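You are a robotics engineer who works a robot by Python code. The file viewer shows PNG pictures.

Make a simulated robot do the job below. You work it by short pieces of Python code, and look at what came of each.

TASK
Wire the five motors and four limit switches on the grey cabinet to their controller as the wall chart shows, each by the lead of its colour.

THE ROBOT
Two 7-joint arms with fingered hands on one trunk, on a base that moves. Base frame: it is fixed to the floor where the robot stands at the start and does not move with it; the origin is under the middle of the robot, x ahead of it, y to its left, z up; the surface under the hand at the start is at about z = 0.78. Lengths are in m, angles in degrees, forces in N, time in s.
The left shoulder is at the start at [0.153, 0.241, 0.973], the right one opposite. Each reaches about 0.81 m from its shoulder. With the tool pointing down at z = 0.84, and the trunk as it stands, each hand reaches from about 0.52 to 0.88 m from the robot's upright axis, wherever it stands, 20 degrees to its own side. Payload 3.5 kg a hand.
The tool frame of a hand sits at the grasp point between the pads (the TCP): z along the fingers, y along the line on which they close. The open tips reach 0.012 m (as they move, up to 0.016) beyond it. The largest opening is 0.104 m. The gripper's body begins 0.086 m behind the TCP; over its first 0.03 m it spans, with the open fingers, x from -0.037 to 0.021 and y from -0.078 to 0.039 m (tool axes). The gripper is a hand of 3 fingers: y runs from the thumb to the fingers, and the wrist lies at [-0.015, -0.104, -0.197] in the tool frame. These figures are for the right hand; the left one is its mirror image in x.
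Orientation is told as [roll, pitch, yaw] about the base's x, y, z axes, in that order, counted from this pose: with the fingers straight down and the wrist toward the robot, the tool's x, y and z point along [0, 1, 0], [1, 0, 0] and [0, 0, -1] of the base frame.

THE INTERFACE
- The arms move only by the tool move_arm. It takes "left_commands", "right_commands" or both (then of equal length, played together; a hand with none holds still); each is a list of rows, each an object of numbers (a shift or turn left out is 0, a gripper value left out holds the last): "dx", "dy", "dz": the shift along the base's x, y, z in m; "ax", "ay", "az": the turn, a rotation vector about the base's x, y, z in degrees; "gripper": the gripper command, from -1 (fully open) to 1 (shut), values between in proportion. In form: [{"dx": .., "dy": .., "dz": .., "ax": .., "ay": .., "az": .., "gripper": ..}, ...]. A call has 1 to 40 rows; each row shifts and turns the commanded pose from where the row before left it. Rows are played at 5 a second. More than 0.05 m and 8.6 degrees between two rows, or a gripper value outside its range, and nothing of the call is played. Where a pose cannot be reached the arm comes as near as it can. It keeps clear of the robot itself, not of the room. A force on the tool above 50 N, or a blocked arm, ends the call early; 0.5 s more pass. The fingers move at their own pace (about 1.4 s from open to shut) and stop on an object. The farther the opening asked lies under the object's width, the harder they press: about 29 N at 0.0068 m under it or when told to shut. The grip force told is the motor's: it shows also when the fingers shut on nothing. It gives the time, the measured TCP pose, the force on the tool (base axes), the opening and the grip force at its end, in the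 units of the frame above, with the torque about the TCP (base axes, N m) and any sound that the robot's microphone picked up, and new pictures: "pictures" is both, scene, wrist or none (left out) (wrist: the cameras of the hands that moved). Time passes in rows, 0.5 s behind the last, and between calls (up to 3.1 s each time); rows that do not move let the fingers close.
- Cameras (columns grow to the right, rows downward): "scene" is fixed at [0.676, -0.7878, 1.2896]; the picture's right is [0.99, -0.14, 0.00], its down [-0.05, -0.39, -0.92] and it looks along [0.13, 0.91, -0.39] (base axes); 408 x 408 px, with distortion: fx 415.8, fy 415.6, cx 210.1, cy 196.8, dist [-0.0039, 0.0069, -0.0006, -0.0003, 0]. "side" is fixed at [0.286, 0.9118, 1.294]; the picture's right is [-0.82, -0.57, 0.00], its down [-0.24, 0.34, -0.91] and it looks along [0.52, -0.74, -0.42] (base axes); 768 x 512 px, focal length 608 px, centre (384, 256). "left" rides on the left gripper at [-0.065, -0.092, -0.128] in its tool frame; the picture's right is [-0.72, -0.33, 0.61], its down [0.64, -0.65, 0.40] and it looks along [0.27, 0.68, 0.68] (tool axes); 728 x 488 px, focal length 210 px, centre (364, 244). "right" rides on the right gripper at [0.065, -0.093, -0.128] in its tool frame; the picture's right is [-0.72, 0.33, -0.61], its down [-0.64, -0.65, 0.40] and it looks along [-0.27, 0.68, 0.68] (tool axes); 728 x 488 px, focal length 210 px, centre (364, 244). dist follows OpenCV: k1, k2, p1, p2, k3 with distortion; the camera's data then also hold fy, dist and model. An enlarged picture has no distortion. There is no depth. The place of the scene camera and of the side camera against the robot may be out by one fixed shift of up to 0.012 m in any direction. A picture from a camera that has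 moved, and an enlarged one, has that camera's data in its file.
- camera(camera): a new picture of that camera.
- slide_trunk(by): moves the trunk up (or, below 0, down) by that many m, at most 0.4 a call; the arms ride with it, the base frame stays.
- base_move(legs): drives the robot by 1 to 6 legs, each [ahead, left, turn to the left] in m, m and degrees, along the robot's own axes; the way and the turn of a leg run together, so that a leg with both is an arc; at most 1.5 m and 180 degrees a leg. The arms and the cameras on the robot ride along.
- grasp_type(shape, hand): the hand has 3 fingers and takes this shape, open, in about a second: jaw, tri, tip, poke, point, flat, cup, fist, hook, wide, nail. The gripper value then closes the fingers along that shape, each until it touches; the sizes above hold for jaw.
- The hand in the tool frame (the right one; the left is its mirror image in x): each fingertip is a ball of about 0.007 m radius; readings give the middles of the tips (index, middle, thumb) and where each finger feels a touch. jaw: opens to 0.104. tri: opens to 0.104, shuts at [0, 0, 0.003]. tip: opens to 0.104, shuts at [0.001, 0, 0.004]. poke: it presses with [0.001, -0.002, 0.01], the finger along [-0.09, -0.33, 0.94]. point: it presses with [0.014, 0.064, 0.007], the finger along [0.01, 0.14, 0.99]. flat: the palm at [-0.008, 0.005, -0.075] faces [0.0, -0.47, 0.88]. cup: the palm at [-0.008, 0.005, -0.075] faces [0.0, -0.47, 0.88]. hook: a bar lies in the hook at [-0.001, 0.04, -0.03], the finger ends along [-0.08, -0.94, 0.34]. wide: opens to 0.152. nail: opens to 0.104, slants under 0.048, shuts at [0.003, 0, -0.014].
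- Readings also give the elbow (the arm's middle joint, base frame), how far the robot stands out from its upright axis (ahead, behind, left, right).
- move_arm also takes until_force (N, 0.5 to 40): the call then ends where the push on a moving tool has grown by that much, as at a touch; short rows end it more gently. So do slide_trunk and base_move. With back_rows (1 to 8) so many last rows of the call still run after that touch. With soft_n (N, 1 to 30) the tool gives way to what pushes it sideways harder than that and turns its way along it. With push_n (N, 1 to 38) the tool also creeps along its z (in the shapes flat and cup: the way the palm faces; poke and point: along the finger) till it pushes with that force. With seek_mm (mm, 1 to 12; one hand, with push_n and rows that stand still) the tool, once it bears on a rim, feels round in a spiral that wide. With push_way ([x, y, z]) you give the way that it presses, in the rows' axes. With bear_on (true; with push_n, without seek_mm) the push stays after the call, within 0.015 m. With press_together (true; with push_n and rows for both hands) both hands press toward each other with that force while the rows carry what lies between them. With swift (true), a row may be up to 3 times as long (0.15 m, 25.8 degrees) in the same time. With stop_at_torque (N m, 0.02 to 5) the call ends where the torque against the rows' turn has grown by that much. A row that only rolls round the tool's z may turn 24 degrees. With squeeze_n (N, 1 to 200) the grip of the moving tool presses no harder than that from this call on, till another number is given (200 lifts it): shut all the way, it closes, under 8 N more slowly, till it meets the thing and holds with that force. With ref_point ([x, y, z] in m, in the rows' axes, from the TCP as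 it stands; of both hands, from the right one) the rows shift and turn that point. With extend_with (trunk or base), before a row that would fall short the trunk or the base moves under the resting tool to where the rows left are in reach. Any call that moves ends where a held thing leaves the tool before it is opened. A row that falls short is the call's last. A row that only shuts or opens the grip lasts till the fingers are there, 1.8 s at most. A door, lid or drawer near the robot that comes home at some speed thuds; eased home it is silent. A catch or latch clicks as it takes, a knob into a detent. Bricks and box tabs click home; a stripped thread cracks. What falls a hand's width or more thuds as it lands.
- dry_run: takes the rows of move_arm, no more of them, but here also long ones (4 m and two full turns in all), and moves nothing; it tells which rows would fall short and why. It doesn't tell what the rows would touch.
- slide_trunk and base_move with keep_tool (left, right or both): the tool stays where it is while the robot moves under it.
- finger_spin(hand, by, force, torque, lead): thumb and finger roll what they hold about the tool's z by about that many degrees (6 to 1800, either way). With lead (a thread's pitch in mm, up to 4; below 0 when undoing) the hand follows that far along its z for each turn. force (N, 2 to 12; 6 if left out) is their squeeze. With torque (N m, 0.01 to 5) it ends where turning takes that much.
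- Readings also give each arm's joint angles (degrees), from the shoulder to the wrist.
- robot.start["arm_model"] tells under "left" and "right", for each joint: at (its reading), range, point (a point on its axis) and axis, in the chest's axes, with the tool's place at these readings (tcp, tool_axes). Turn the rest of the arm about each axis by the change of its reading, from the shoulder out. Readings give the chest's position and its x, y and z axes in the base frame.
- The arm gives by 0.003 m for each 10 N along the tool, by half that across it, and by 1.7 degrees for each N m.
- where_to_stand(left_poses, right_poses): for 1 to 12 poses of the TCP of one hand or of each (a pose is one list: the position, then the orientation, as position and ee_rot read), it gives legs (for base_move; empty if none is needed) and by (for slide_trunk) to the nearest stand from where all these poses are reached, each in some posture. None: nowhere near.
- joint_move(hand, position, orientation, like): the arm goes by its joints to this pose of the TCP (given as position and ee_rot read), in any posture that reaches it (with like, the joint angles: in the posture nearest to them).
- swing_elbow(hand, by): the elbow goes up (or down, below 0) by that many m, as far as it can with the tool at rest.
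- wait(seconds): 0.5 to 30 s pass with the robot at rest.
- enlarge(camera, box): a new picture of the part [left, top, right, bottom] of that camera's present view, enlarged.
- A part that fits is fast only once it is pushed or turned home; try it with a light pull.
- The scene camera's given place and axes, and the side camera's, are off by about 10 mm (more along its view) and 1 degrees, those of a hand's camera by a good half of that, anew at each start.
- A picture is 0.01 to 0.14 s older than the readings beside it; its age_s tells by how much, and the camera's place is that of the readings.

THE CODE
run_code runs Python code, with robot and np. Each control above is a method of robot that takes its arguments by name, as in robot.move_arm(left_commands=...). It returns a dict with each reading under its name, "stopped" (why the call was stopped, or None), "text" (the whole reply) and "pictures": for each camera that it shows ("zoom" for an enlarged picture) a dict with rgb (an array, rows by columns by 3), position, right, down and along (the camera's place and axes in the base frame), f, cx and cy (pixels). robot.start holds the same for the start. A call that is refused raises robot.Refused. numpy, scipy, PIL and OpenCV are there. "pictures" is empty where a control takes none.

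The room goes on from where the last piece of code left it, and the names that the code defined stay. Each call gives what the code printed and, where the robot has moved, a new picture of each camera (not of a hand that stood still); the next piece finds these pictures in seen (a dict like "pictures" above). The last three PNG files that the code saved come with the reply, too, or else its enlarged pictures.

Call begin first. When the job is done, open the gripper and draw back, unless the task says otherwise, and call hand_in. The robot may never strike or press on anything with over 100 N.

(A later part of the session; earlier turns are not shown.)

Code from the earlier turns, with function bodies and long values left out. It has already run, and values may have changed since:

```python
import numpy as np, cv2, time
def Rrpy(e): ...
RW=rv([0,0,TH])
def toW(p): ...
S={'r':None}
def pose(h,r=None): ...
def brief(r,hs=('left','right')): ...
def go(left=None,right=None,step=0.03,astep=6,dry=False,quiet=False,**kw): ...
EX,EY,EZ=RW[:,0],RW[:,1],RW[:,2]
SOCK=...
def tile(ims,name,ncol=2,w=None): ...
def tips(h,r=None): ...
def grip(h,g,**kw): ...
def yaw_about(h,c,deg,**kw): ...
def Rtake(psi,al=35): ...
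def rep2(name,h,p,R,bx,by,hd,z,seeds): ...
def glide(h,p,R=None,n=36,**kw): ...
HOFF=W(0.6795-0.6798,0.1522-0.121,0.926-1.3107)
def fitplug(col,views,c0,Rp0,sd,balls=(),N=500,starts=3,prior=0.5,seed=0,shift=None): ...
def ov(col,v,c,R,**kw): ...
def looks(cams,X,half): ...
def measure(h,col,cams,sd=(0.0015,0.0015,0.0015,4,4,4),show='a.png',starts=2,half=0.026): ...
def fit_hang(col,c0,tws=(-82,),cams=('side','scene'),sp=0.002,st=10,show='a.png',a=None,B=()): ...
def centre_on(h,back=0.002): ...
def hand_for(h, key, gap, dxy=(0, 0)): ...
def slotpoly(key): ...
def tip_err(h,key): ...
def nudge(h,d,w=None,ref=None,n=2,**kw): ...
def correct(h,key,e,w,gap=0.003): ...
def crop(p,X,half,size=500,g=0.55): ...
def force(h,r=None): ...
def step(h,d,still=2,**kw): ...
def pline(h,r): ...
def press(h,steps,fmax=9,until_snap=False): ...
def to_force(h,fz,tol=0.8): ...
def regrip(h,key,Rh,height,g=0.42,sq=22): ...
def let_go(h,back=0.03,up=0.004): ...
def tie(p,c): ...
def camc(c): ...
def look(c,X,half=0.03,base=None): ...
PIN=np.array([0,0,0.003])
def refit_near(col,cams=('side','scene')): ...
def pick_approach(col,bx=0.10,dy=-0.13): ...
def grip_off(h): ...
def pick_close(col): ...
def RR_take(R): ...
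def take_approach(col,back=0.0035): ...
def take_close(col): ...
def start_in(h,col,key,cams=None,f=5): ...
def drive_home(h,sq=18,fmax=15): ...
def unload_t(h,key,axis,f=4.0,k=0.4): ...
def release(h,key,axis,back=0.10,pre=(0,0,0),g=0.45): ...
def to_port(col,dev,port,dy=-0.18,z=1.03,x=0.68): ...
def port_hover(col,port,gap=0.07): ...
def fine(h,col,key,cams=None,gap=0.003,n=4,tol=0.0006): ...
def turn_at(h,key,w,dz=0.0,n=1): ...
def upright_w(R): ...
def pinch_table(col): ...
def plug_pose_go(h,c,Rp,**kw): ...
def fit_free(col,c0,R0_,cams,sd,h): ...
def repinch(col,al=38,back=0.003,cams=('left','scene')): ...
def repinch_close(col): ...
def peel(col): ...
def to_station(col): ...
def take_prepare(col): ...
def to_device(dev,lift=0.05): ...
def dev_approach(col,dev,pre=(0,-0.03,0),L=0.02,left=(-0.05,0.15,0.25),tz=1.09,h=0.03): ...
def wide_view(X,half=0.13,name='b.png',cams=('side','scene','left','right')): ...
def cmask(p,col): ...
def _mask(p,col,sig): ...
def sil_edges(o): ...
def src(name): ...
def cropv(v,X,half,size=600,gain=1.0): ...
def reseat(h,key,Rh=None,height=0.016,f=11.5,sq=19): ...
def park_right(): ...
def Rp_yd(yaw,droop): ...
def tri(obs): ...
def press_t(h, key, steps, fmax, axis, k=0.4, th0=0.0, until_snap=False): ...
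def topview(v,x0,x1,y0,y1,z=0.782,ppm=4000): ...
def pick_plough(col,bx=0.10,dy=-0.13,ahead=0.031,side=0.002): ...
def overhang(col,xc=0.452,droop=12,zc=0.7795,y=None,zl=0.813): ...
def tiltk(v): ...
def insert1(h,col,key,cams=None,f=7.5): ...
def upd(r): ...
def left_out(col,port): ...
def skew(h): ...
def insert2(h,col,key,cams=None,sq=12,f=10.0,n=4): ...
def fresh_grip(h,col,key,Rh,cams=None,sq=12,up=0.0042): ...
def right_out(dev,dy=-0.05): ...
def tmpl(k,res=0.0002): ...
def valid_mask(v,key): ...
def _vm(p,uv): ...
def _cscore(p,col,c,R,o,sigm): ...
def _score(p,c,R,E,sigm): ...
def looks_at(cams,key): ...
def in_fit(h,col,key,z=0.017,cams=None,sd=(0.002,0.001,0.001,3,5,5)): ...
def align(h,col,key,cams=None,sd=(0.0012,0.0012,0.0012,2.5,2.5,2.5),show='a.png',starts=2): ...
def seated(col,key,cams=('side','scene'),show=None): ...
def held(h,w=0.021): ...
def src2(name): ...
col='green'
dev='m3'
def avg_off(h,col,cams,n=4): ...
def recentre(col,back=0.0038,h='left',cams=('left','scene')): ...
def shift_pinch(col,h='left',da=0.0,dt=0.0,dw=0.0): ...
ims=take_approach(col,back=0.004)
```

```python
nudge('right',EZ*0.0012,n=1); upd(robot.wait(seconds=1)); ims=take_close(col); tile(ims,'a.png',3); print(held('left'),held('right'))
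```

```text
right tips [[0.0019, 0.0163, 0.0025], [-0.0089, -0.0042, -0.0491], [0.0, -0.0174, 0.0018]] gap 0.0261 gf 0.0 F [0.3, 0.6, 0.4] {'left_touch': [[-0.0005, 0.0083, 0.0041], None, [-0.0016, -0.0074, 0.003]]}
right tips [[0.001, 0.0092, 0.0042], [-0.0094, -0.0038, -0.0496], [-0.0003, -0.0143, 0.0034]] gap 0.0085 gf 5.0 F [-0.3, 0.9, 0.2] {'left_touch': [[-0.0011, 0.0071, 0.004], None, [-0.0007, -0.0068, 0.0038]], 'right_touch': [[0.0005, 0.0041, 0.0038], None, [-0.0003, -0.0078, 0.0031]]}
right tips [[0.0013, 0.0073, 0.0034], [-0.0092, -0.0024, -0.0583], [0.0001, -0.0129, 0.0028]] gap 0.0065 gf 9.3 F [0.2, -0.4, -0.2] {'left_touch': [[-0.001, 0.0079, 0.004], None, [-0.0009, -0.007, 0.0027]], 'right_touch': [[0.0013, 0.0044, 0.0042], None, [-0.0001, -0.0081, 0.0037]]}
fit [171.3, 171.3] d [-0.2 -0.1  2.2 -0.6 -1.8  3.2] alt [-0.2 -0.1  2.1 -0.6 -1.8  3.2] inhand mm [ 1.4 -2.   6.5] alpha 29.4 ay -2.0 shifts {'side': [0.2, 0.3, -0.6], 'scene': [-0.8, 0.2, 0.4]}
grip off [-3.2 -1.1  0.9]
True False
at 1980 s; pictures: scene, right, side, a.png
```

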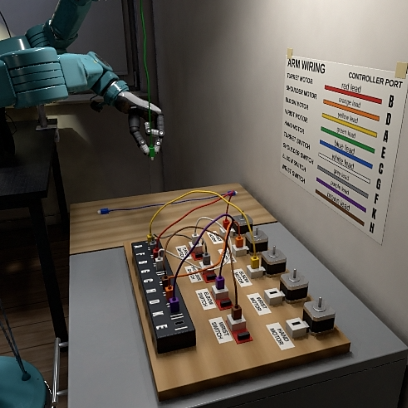

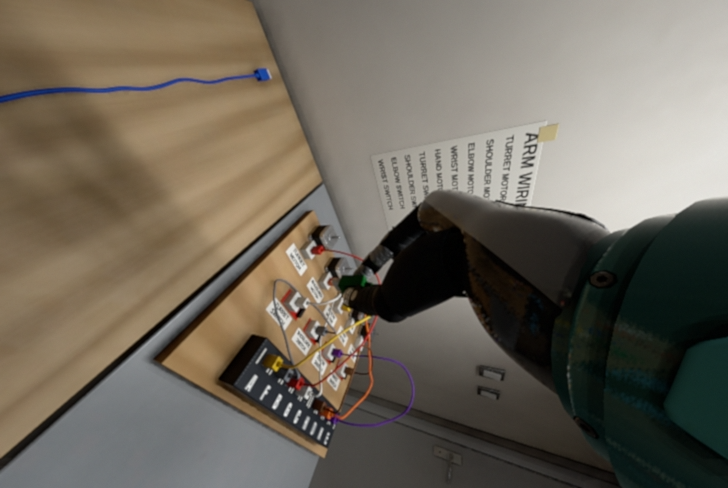

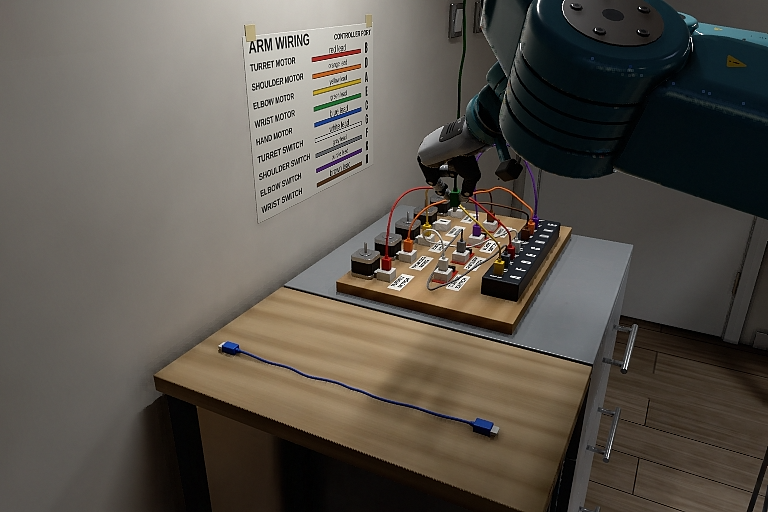

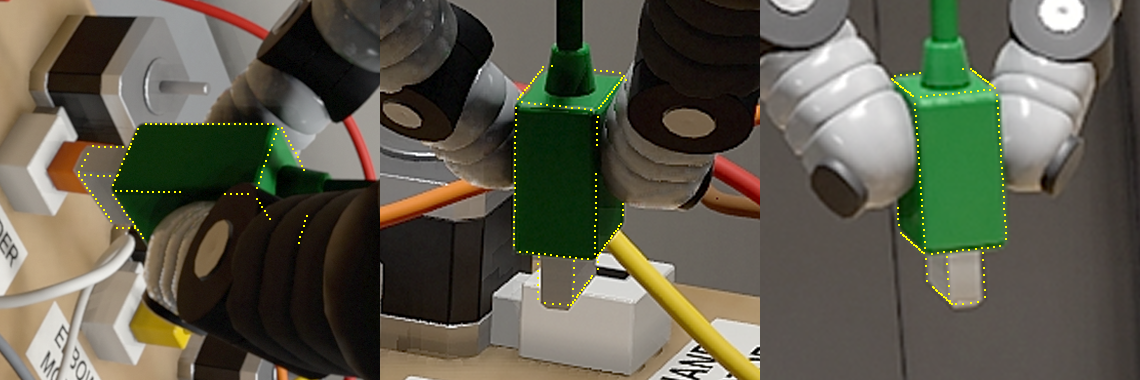

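```python
src2('held'); to_device(dev,lift=0.10); print(held('left'),held('right'))
```

```text
no src held
base [ 0.1398 -0.1781 -1.    ] None
left W [ 0.7574 -0.1488  1.3338] rpyW [-75.   -0.1  -0.1] F [0.6, 0.1, -0.2] gap 0.0127 gf 9.0 q [107.7, 33.9, -61.9, 80.1, 95.6, -45.5, 77.6] elbW [0.48 0.2  1.22]
right W [ 0.807  -0.2706  1.1105] rpyW [-29.8  -2.2  86.4] F [0.6, 0.0, -0.4] gap 0.0057 gf 9.3 q [106.4, 24.3, -77.3, 64.6, 101.2, -60.6, -57.5] elbW [ 0.49 -0.53  1.21]
True False
at 1990 s; pictures: scene, right, left, side
```

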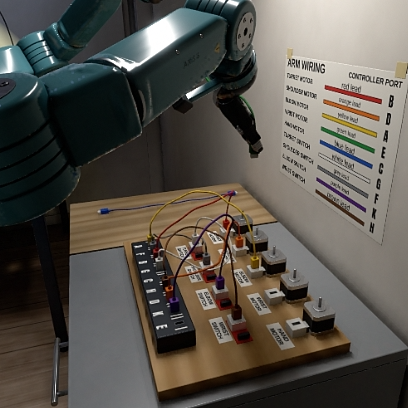

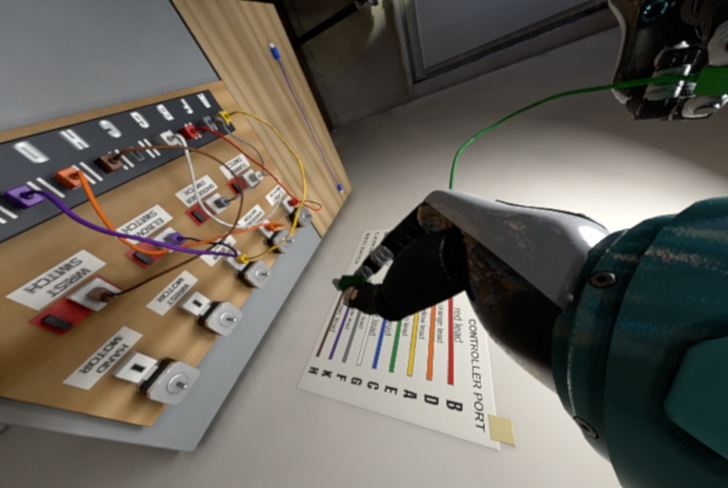

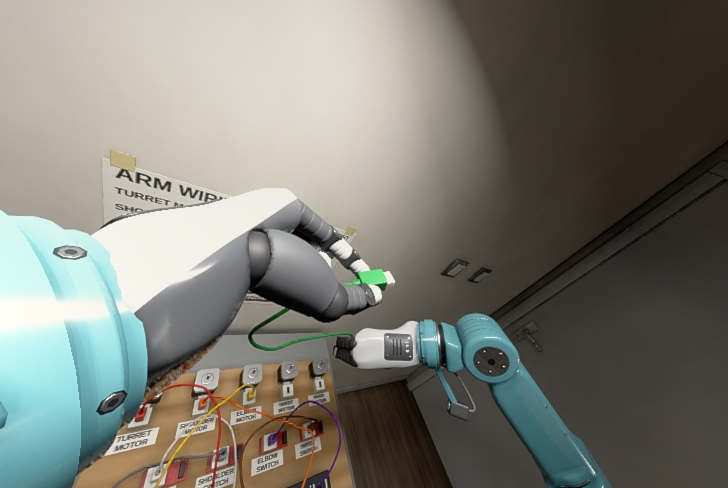

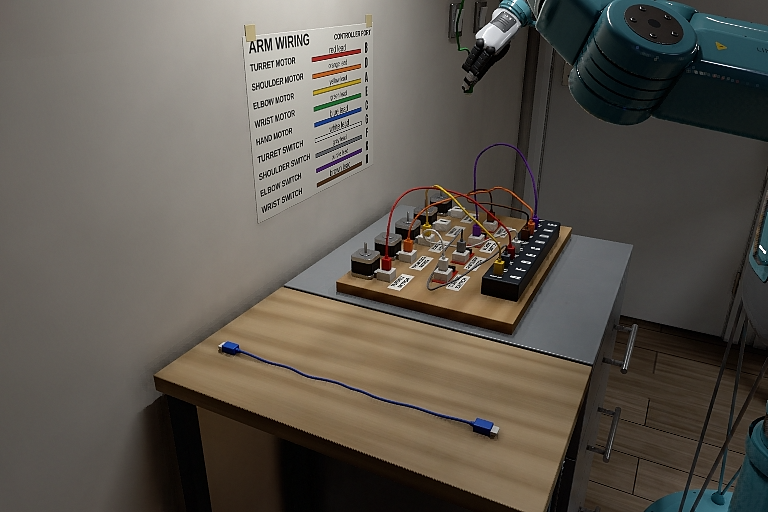

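```python
r=dev_approach(col,dev,pre=(0.003,-0.035,0),L=0,left=(-0.04,0.12,0.275),h=0.035); print(r['stopped'])
nudge('left',EZ*0.015-EX*0.005,n=3); r=upd(robot.swing_elbow(hand='left',by=0.2)); brief(r); print(held('left'))
```

```text
left W [ 0.809  -0.1601  1.1273] rpyW [-69.8   0.3   0. ] F [-1.4, 0.7, -0.2] gap 0.0119 gf 9.0 q [81.3, 19.6, -29.8, 84.2, 67.3, -61.7, 67.1] elbW [0.52 0.14 1.  ]
right W [ 0.8499 -0.3152  0.8882] rpyW [-29.   -1.9  86.5] F [-0.6, -0.3, -0.8] gap 0.0057 gf 9.7 q [77.5, 18.4, -37.4, 63.6, 69.2, -71.2, -72.2] elbW [ 0.51 -0.51  0.98]
  OFF right [-0.0004 -0.0006 -0.0047] 0.5
left W [ 0.8107 -0.1613  1.0963] rpyW [-69.9  -0.1   0.1] F [0.3, -0.1, 0.0] gap 0.0119 gf 8.8 q [76.7, 20.0, -30.0, 85.9, 66.5, -58.7, 65.3] elbW [0.51 0.14 0.98]
right W [ 0.8462 -0.2795  0.8589] rpyW [-29.1  -2.3  87.1] F [-0.5, -1.4, -0.6] gap 0.0057 gf 9.0 q [74.5, 15.2, -39.1, 63.7, 66.6, -67.1, -71.1] elbW [ 0.51 -0.49  0.96]
None
left W [ 0.8059 -0.1617  1.1121] rpyW [-69.9  -0.1   0.1] F [-0.4, 0.6, -0.3] gap 0.0119 gf 8.5 q [127.4, 36.2, -111.6, 86.3, 133.4, -11.3, 52.7] elbW [0.49 0.21 1.18]
right W [ 0.8472 -0.2805  0.8584] rpyW [-29.1  -2.3  87.1] F [0.4, -0.7, 0.8] gap 0.0057 gf 8.7 q [74.9, 15.6, -40.0, 63.6, 67.3, -66.5, -71.0] elbW [ 0.51 -0.49  0.96]
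True
at 2006 s; pictures: scene, right, left, side
```

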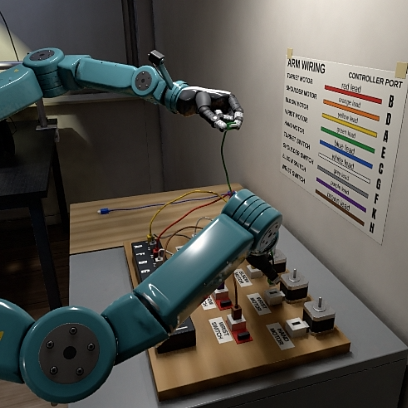

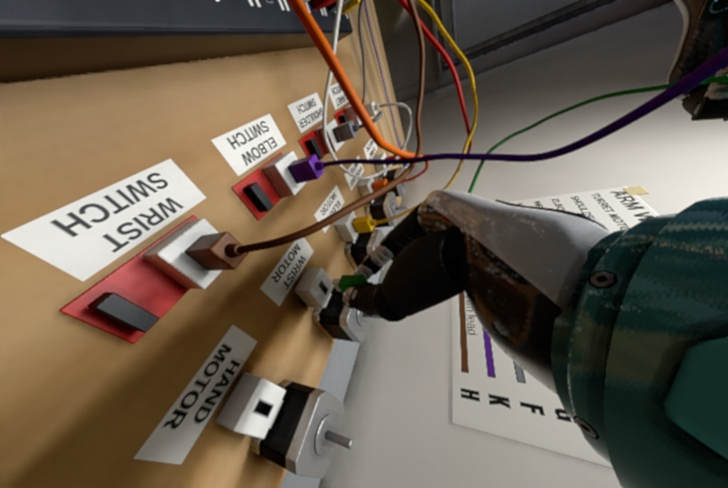

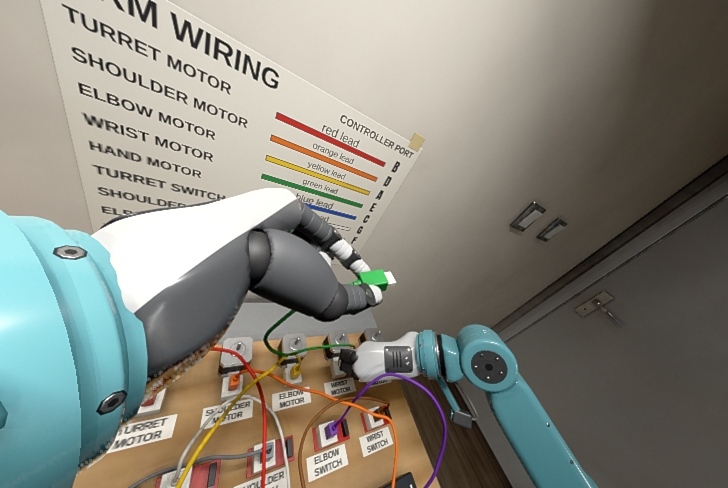

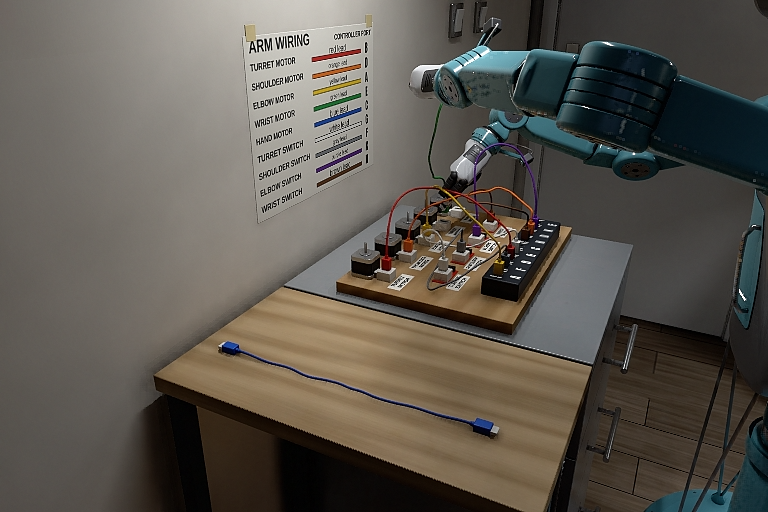

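```python
ims=fine('right',col,dev); tile(ims,'a.png',3); brief(S['r'],['right'])
```

```text
align [106.4, 106.4] {'right': (0.93, [-1.0, 1.6, 0.2])} tip err mm [-2.36  1.35 12.94] rot fix [ 0.8 -1.6 -0.3] inhand [2.1 0.  6. ]
align [102.3, 101.6] {'right': (0.72, [0.1, 0.7, 0.8])} tip err mm [0.8  0.88 1.91] rot fix [-0.2 -0.9 -0.5] inhand [ 1.2 -1.   6. ]
align [105.6, 105.6] {'right': (0.83, [0.3, -0.3, 0.0])} tip err mm [ 0.25 -0.44  4.04] rot fix [ 0.7 -1.3 -0.4] inhand [ 1.  -1.8  6.8]
right W [ 0.8475 -0.28    0.85  ] rpyW [-30.2  -2.8  86.7] F [-0.2, 0.3, 0.9] gap 0.0057 gf 8.9 q [73.3, 15.9, -39.8, 64.0, 66.8, -64.4, -71.8] elbW [ 0.5  -0.49  0.96]
at 2009 s; pictures: scene, right, side, a.png
```

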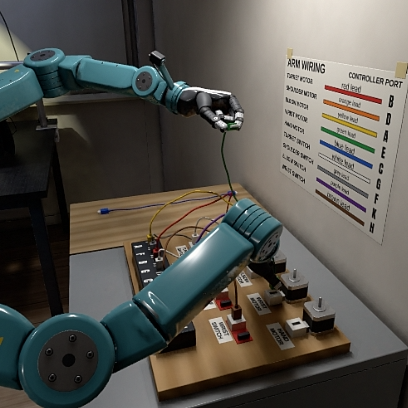

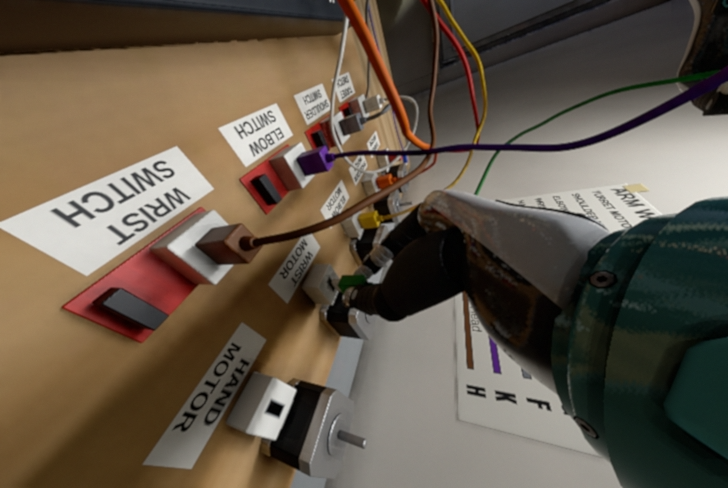

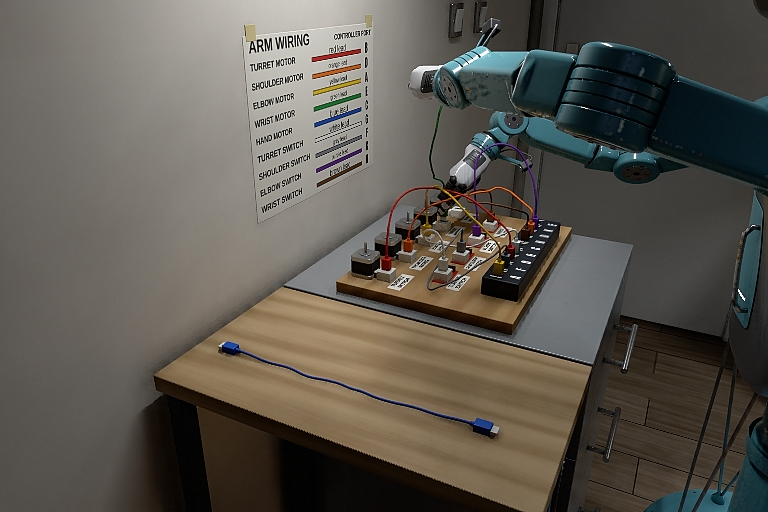

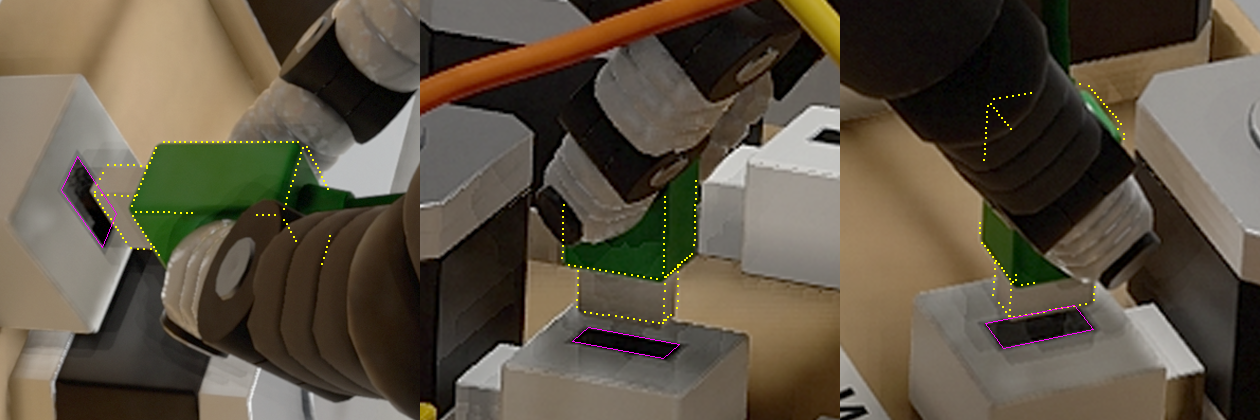

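```python
e=insert1('right',col,dev); print(e,S['heard']); tile(S['ims'],'a.png',3)
```

```text
z 0.8472 F [0.2 0.1 0.1] gf 9.5 gap 0.0057  
  z 0.8455 F [0.2 0.5 1.2] gf 9.6 gap 0.0057  
  z 0.8461 F [-0.3  0.2  2.4] gf 9.4 gap 0.0057  
  z 0.8457 F [-0.6  0.1  3.6] gf 8.9 gap 0.0057  
  z 0.8443 F [-0.4  1.   5.1] gf 8.9 gap 0.0057  
  z 0.8439 F [-1.4  0.5  7.5] gf 8.7 gap 0.0057  
  z 0.8428 F [-0.2  0.3  7.6] gf 8.7 gap 0.0057  
tip now mm [ 1.3  1.9 -2.8] centre [ 1.2 -0.8 15.9] axis [ 0.005  0.144 -0.99 ] twist 1.2 [104, 104] {}
upright [-8.3  0.4  0. ]
  z 0.843 F [-0.1  0.9  6.3] gf 8.8 gap 0.0057  
  z 0.8402 F [-0.   0.7  6.3] gf 8.7 gap 0.0057  
  z 0.8412 F [0.6 1.3 6.2] gf 8.9 gap 0.0057  
tip now mm [ 1.4  1.6 -3. ] centre [ 0.8  1.  15.9] axis [ 0.033  0.034 -0.999] twist 2.9 [96, 96] {}
[ 1.4399  1.6285 -2.9809] []
at 2016 s; pictures: scene, right, side, a.png
```

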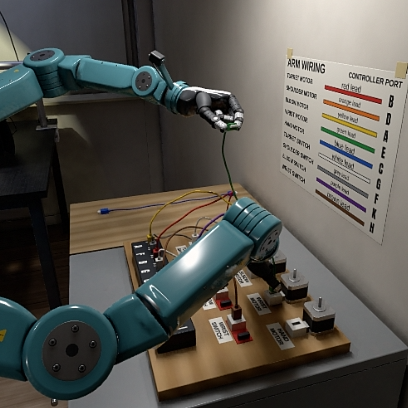

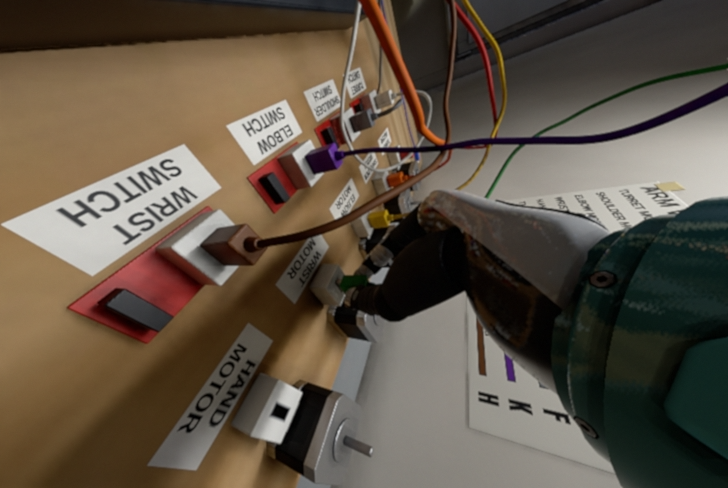

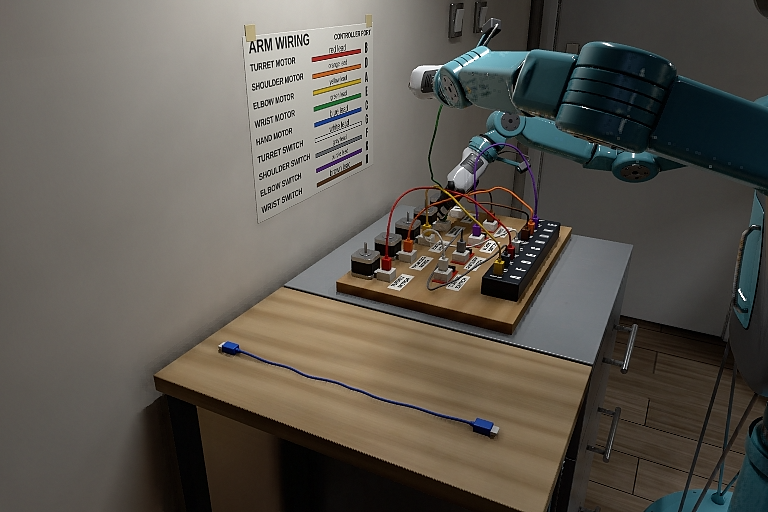

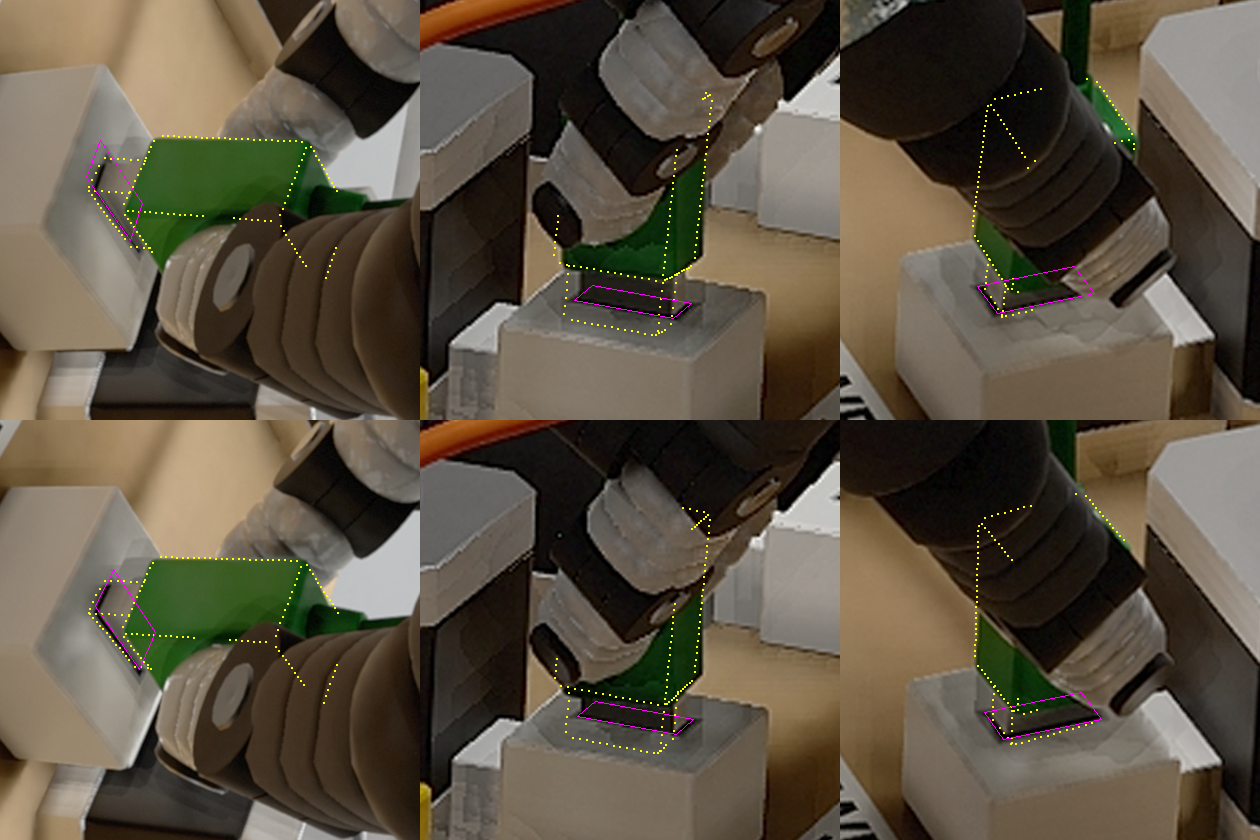

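```python
e=insert2('right',col,dev,sq=12,f=10.0,n=3); print(e,S['ok']); tile(S['ims'][-6:],'a.png',3); brief(S['r'],['right'])
```

```text
right tips [[0.0007, 0.0089, 0.0043], [-0.0092, -0.002, -0.0592], [-0.0005, -0.0113, 0.0026]] gap 0.0041 gf 12.0 F [0.1, 2.1, 6.2] {'left_touch': [[-0.0009, 0.007, 0.0032], None, [-0.0003, -0.0085, 0.0039]], 'right_touch': [[-0.001, 0.005, 0.0037], None, [-0.0002, -0.0063, 0.0026]]}
  z 0.841 F [-0.1  1.1  7.7] gf 12.6 gap 0.0034  
  z 0.8411 F [-0.4  0.7  9.4] gf 11.8 gap 0.0034  
  z 0.8409 F [-0.6  1.  10.2] gf 11.8 gap 0.0034  
tip now mm [ 1.6  1.7 -3.1] centre [ 1.   1.4 15.8] axis [ 0.035  0.014 -0.999] twist 3.1 [90, 90] {}
upright [-0.8  2.   0. ]
  z 0.8402 F [-1.2  0.8 11.3] gf 12.1 gap 0.0034  
  z 0.8401 F [-1.   0.6 11.2] gf 12.0 gap 0.0034  
  z 0.8401 F [-0.3  1.2 10.9] gf 12.0 gap 0.0034  
tip now mm [ 1.5  2.3 -3.7] centre [ 1.5  1.8 15.2] axis [ 0.     0.028 -1.   ] twist 1.8 [86, 86] {}
  z 0.8396 F [-1.1  1.  11.1] gf 11.9 gap 0.0034  
  z 0.84 F [-0.   1.6  9. ] gf 11.9 gap 0.0036  
  z 0.8398 F [ 0.3  0.7 10.3] gf 12.0 gap 0.0036  
  z 0.8385 F [-0.3  1.5  9.3] gf 12.1 gap 0.0036  
  z 0.8381 F [-0.8  0.6  9. ] gf 12.1 gap 0.0036  
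  z 0.8377 F [-0.2 -0.1 10.7] gf 12.1 gap 0.0036  
tip now mm [ 1.  -0.  -6.4] centre [ 1.9  1.1 12.5] axis [-0.05  -0.061 -0.997] twist 2.1 [80, 80] {}
upright [ 3.4 -2.9  0. ]
   << heard snap >>
  z 0.8367 F [0.1 0.9 9.2] gf 11.9 gap 0.0036 snap 
  z 0.8367 F [0.2 0.8 8.8] gf 12.0 gap 0.0036  
heard True
  z 0.8364 F [-1.5 -0.7 10.2] gf 11.6 gap 0.0036  
  z 0.8364 F [-2.2 -0.8 10.8] gf 12.6 gap 0.0036  
tip now mm [ 1.2  0.3 -7.8] centre [ 1.1  0.3 11.1] axis [ 0.003  0.004 -1.   ] twist 1.5 [70, 70] {}
tips [[2.3, 9.3, 11.3], [2.0, -12.2, 13.6]]
[ 1.1762  0.3416 -7.8066] True
right W [ 0.8498 -0.2807  0.8364] rpyW [-29.8  -3.3  86.8] F [-1.3, -0.9, 10.8] gap 0.0036 gf 12.6 q [72.3, 15.0, -39.2, 61.7, 67.4, -63.4, -74.2] elbW [ 0.5  -0.49  0.95]
at 2029 s; pictures: scene, right, side, a.png
```

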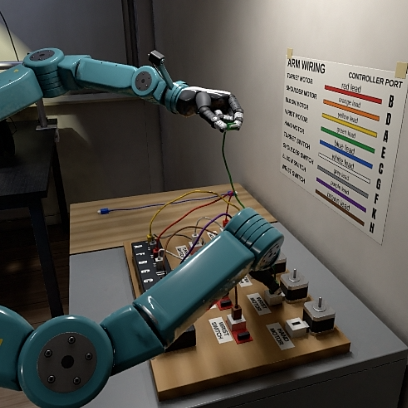

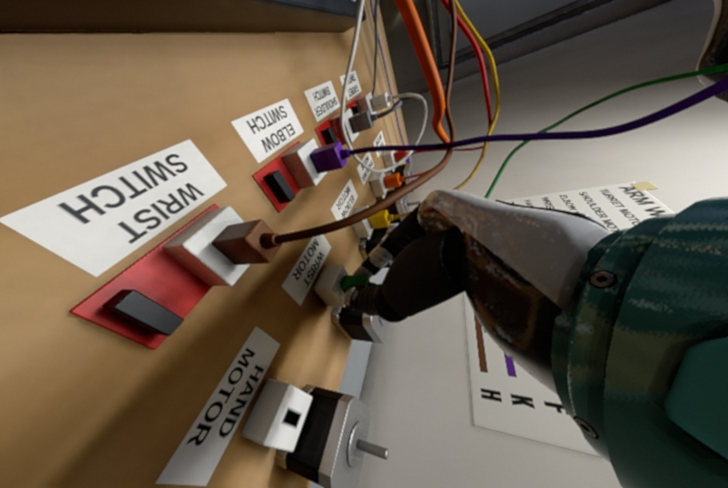

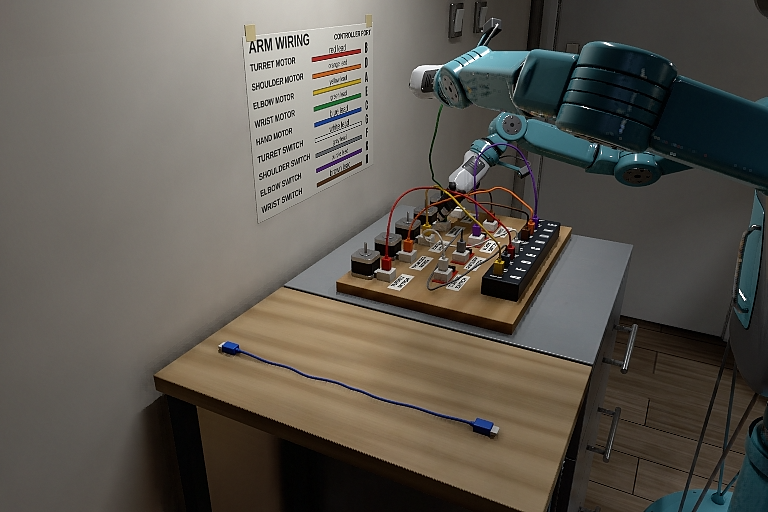

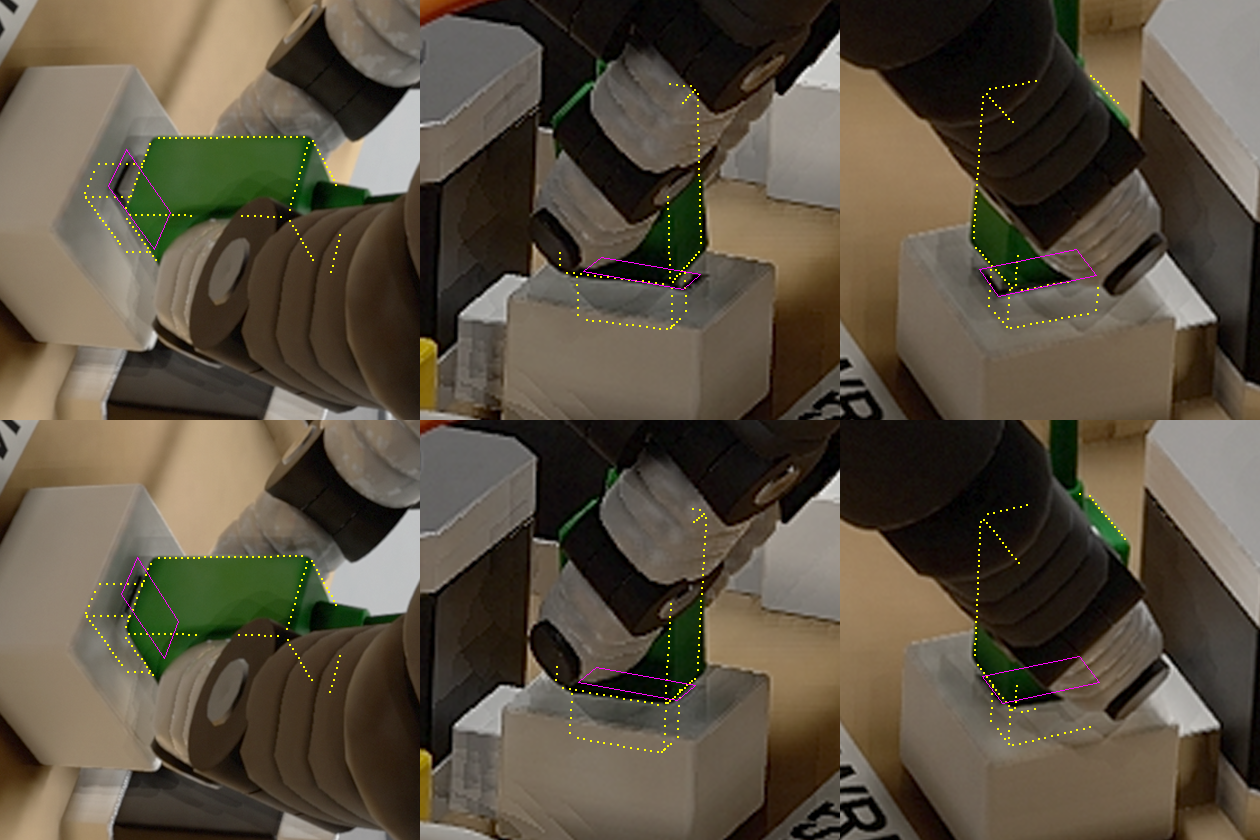

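```python
src2('reseat')
unload_t('right',dev,S['ins'][0],f=2.0,k=0.3)
grip('right',0.6); nudge('right',EZ*0.012,n=3); p,R=pose('right')
r=nudge('right',-R[:,2]*0.022+EZ*0.004,n=4,until_force=2.5); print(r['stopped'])
ims=seated(col,dev,cams=('side','scene','right'),show='a.png')
```

```text
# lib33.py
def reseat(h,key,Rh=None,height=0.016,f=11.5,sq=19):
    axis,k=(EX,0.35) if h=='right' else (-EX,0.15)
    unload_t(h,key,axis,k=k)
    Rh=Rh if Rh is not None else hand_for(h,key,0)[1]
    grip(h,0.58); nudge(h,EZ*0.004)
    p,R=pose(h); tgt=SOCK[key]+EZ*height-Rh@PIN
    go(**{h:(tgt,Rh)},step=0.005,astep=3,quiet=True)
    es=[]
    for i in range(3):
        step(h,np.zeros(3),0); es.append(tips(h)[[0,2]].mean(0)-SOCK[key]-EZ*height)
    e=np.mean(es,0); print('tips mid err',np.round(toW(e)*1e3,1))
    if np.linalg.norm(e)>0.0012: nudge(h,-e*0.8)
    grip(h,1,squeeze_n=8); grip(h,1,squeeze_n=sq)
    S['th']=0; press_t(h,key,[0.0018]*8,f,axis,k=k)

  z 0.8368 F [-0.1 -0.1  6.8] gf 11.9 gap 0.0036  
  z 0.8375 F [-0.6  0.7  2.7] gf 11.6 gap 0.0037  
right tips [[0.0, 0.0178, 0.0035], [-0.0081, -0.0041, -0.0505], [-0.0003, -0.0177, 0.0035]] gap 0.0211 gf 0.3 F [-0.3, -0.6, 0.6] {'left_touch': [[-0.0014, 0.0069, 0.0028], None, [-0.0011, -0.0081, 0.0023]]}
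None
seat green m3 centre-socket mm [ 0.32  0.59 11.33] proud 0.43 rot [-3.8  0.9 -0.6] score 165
at 2034 s; pictures: scene, right, side, a.png
```

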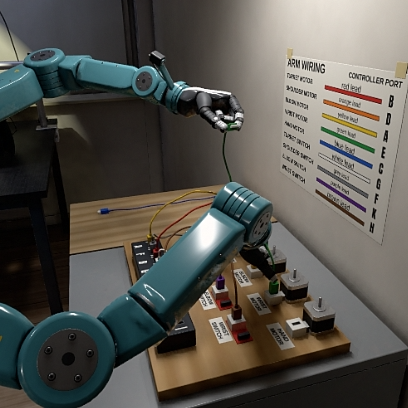

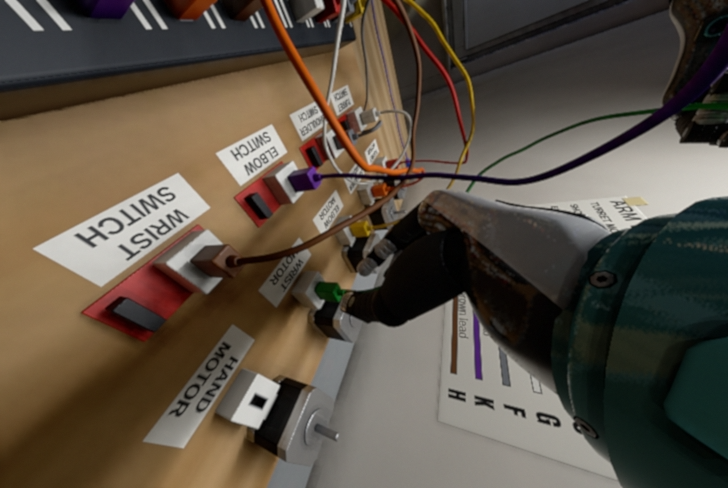

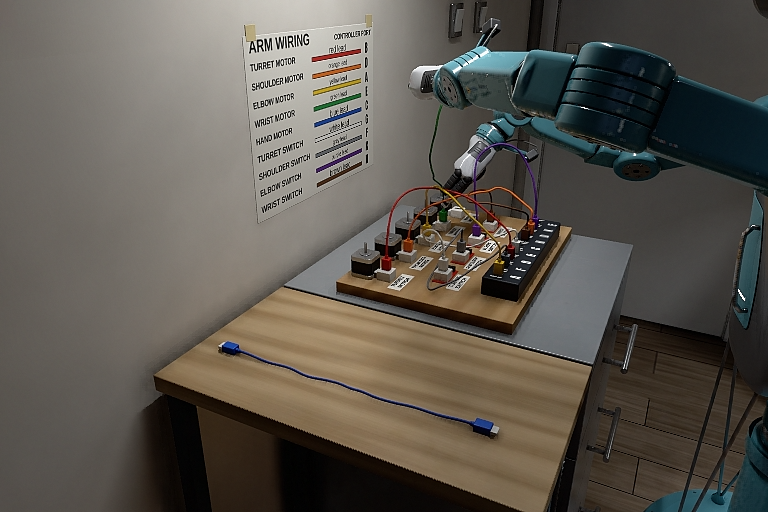

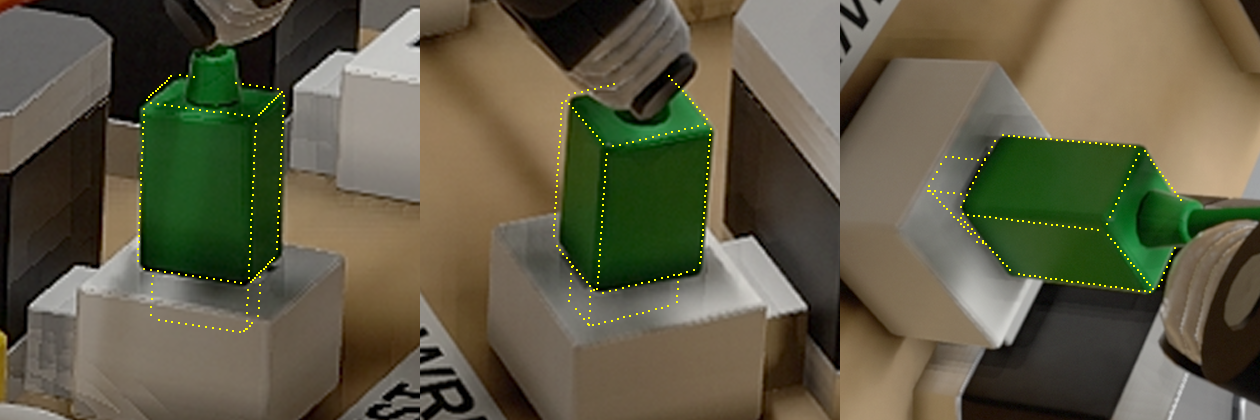

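```python
Rh=RW@Rrpy([-32,-3,89])
def repress(h,col,key,Rh,cams=None,sq=14,f=12.0,up=0.0045):
    S['th']=0
    go(**{h:(SOCK[key]+EZ*0.022-Rh@PIN,Rh)},step=0.004,astep=3,until_force=3,quiet=True)
    tgt=SOCK[key]+EZ*(0.011+up); es=[]
    go(**{h:(tgt-Rh@PIN,Rh)},step=0.003,until_force=3,quiet=True)
    for i in range(3): step(h,np.zeros(3),0); es.append(tips(h)[[0,2]].mean(0)-tgt)
    print('tips err',np.round(toW(np.mean(es,0))*1e3,1))
    if np.linalg.norm(np.mean(es,0))>0.0008: nudge(h,-np.mean(es,0)*0.8)
    step(h,np.zeros(3),1)
    grip(h,1,squeeze_n=6); grip(h,1,squeeze_n=sq)
    axis,k=tiltk(EX*0.47+EY*0.12) if h=='right' else tiltk(-EY*0.22-EX*0.1); S['ins']=(axis,k,0); S['heard']=['x']
    press_t(h,key,[0.0015]*9,f,axis,k=k)
    e,c,R=in_fit(h,col,key,z=0.0113,cams=cams,sd=(0.001,0.001,0.001,3,3,3)); return e
e=repress('right',col,dev,Rh); tile(S['ims'],'a.png',3)
```

```text
tips err [-0.5  0.8  0.1]
right tips [[0.0005, 0.0102, 0.004], [-0.0088, -0.0046, -0.0514], [0.0002, -0.0129, 0.0034]] gap 0.0095 gf 6.0 F [-0.1, -0.9, -0.6] {'left_touch': [[-0.0015, 0.0078, 0.0037], None, [-0.0004, -0.007, 0.0035]], 'right_touch': [[0.0013, 0.005, 0.0025], None, [0.0001, -0.0071, 0.0029]]}
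right tips [[0.001, 0.008, 0.004], [-0.0079, -0.0027, -0.0565], [0.0002, -0.0128, 0.0025]] gap 0.0084 gf 13.8 F [0.1, -0.6, 0.1] {'left_touch': [[-0.0007, 0.0069, 0.004], None, [-0.0008, -0.007, 0.003]], 'right_touch': [[0.0012, 0.0055, 0.0026], None, [0.0003, -0.0075, 0.0027]]}
  z 0.8387 F [ 0.2 -0.3  1.3] gf 14.2 gap 0.0083  
  z 0.8391 F [-0.4  0.2  2.8] gf 14.4 gap 0.0081  
  z 0.8389 F [-2.  -0.8  4.9] gf 13.6 gap 0.0081  
  z 0.8387 F [-1.  -1.4  5.9] gf 14.0 gap 0.0081  
  z 0.8374 F [-2.4 -1.5  8.8] gf 14.0 gap 0.0081  
  z 0.8372 F [-2.2 -1.2 10.1] gf 14.1 gap 0.008  
  z 0.8384 F [-2.9 -1.4 11.8] gf 14.2 gap 0.008  
  z 0.8362 F [-3.5 -1.3 13.8] gf 13.6 gap 0.0081  
tip now mm [ 1.2  0.7 -8.2] centre [ 0.7  0.1 10.6] axis [ 0.028  0.03  -0.999] twist 2.9 [66, 66] {}
at 2047 s; pictures: scene, right, side, a.png
```

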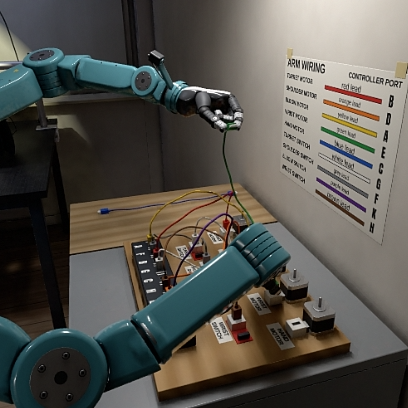

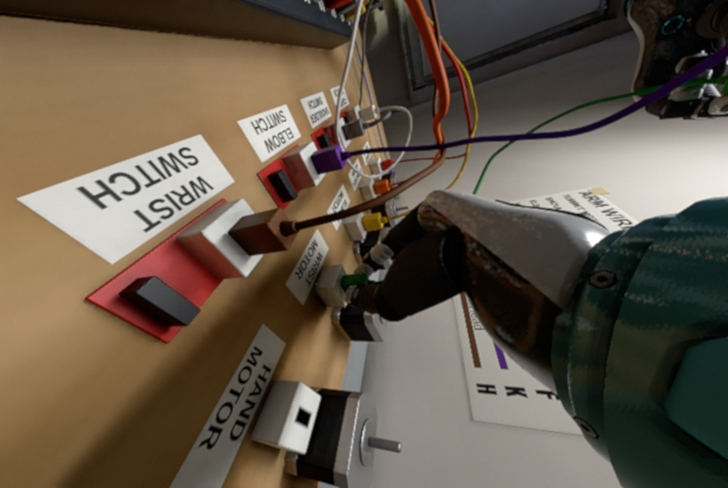

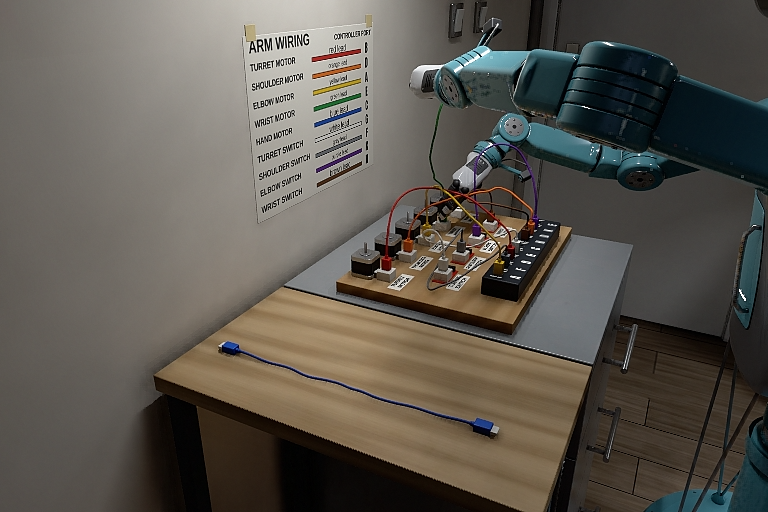

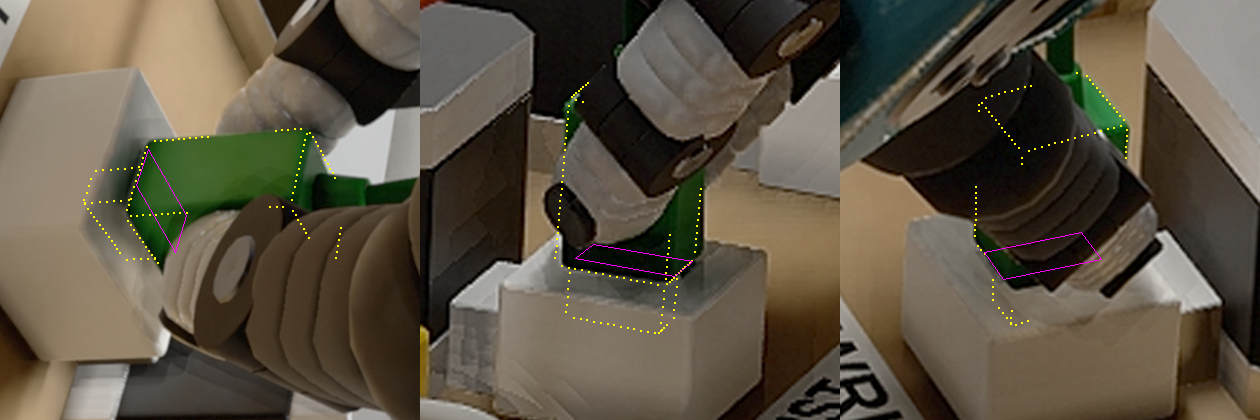

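```python
unload_t('right',dev,S['ins'][0],f=2.5,k=0.35)
grip('right',1,squeeze_n=6); grip('right',0.6); nudge('right',EZ*0.012,n=3); p,R=pose('right')
r=nudge('right',-R[:,2]*0.022+EZ*0.004,n=4,until_force=2.5); print(r['stopped'])
ims=seated(col,dev,cams=('side','scene','right'))
if not r['stopped']: r=nudge('right',EZ*0.025-EY*0.05+EX*0.005,n=8,until_force=2.5)
if not r['stopped']: r=nudge('right',EZ*0.10-EY*0.02,n=10,until_force=2.5)
brief(r,['right']); ims+=seated(col,dev); tile(ims,'a.png',3)
```

```text
z 0.8378 F [-3.2 -0.9  7.8] gf 13.9 gap 0.0087  
  z 0.8381 F [-1.9 -0.6  5. ] gf 13.8 gap 0.0087  
  z 0.8374 F [-0.2  0.   3.6] gf 13.9 gap 0.0087  
right tips [[0.0016, 0.0098, 0.0039], [-0.0076, -0.002, -0.0591], [0.001, -0.0118, 0.0027]] gap 0.0084 gf 6.9 F [-0.1, -0.4, 3.4] {'left_touch': [[-0.0007, 0.0082, 0.0037], None, [-0.0003, -0.0066, 0.0025]], 'right_touch': [[0.0012, 0.0052, 0.0027], None, [0.0009, -0.007, 0.0037]]}
right tips [[-0.0005, 0.018, 0.0038], [-0.0091, -0.0039, -0.0504], [0.001, -0.0184, 0.0036]] gap 0.0222 gf 0.0 F [0.2, -0.3, 0.1] {'left_touch': [[-0.0008, 0.0085, 0.004], None, [-0.0008, -0.0064, 0.0031]]}
None
seat green m3 centre-socket mm [ 0.14  0.38 11.26] proud 0.36 rot [-2.9  1.8  0.9] score 162
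right W [ 0.84   -0.3534  0.9958] rpyW [-31.7  -4.   89. ] F [0.1, 0.3, 0.2] gap 0.0223 gf 0.1 q [86.3, 24.0, -34.1, 66.9, 76.6, -80.0, -71.7] elbW [ 0.51 -0.53  1.03]
seat green m3 centre-socket mm [ 0.04  0.4  11.19] proud 0.29 rot [-0.9  2.1  1.3] score 112
at 2061 s; pictures: scene, right, side, a.png
```

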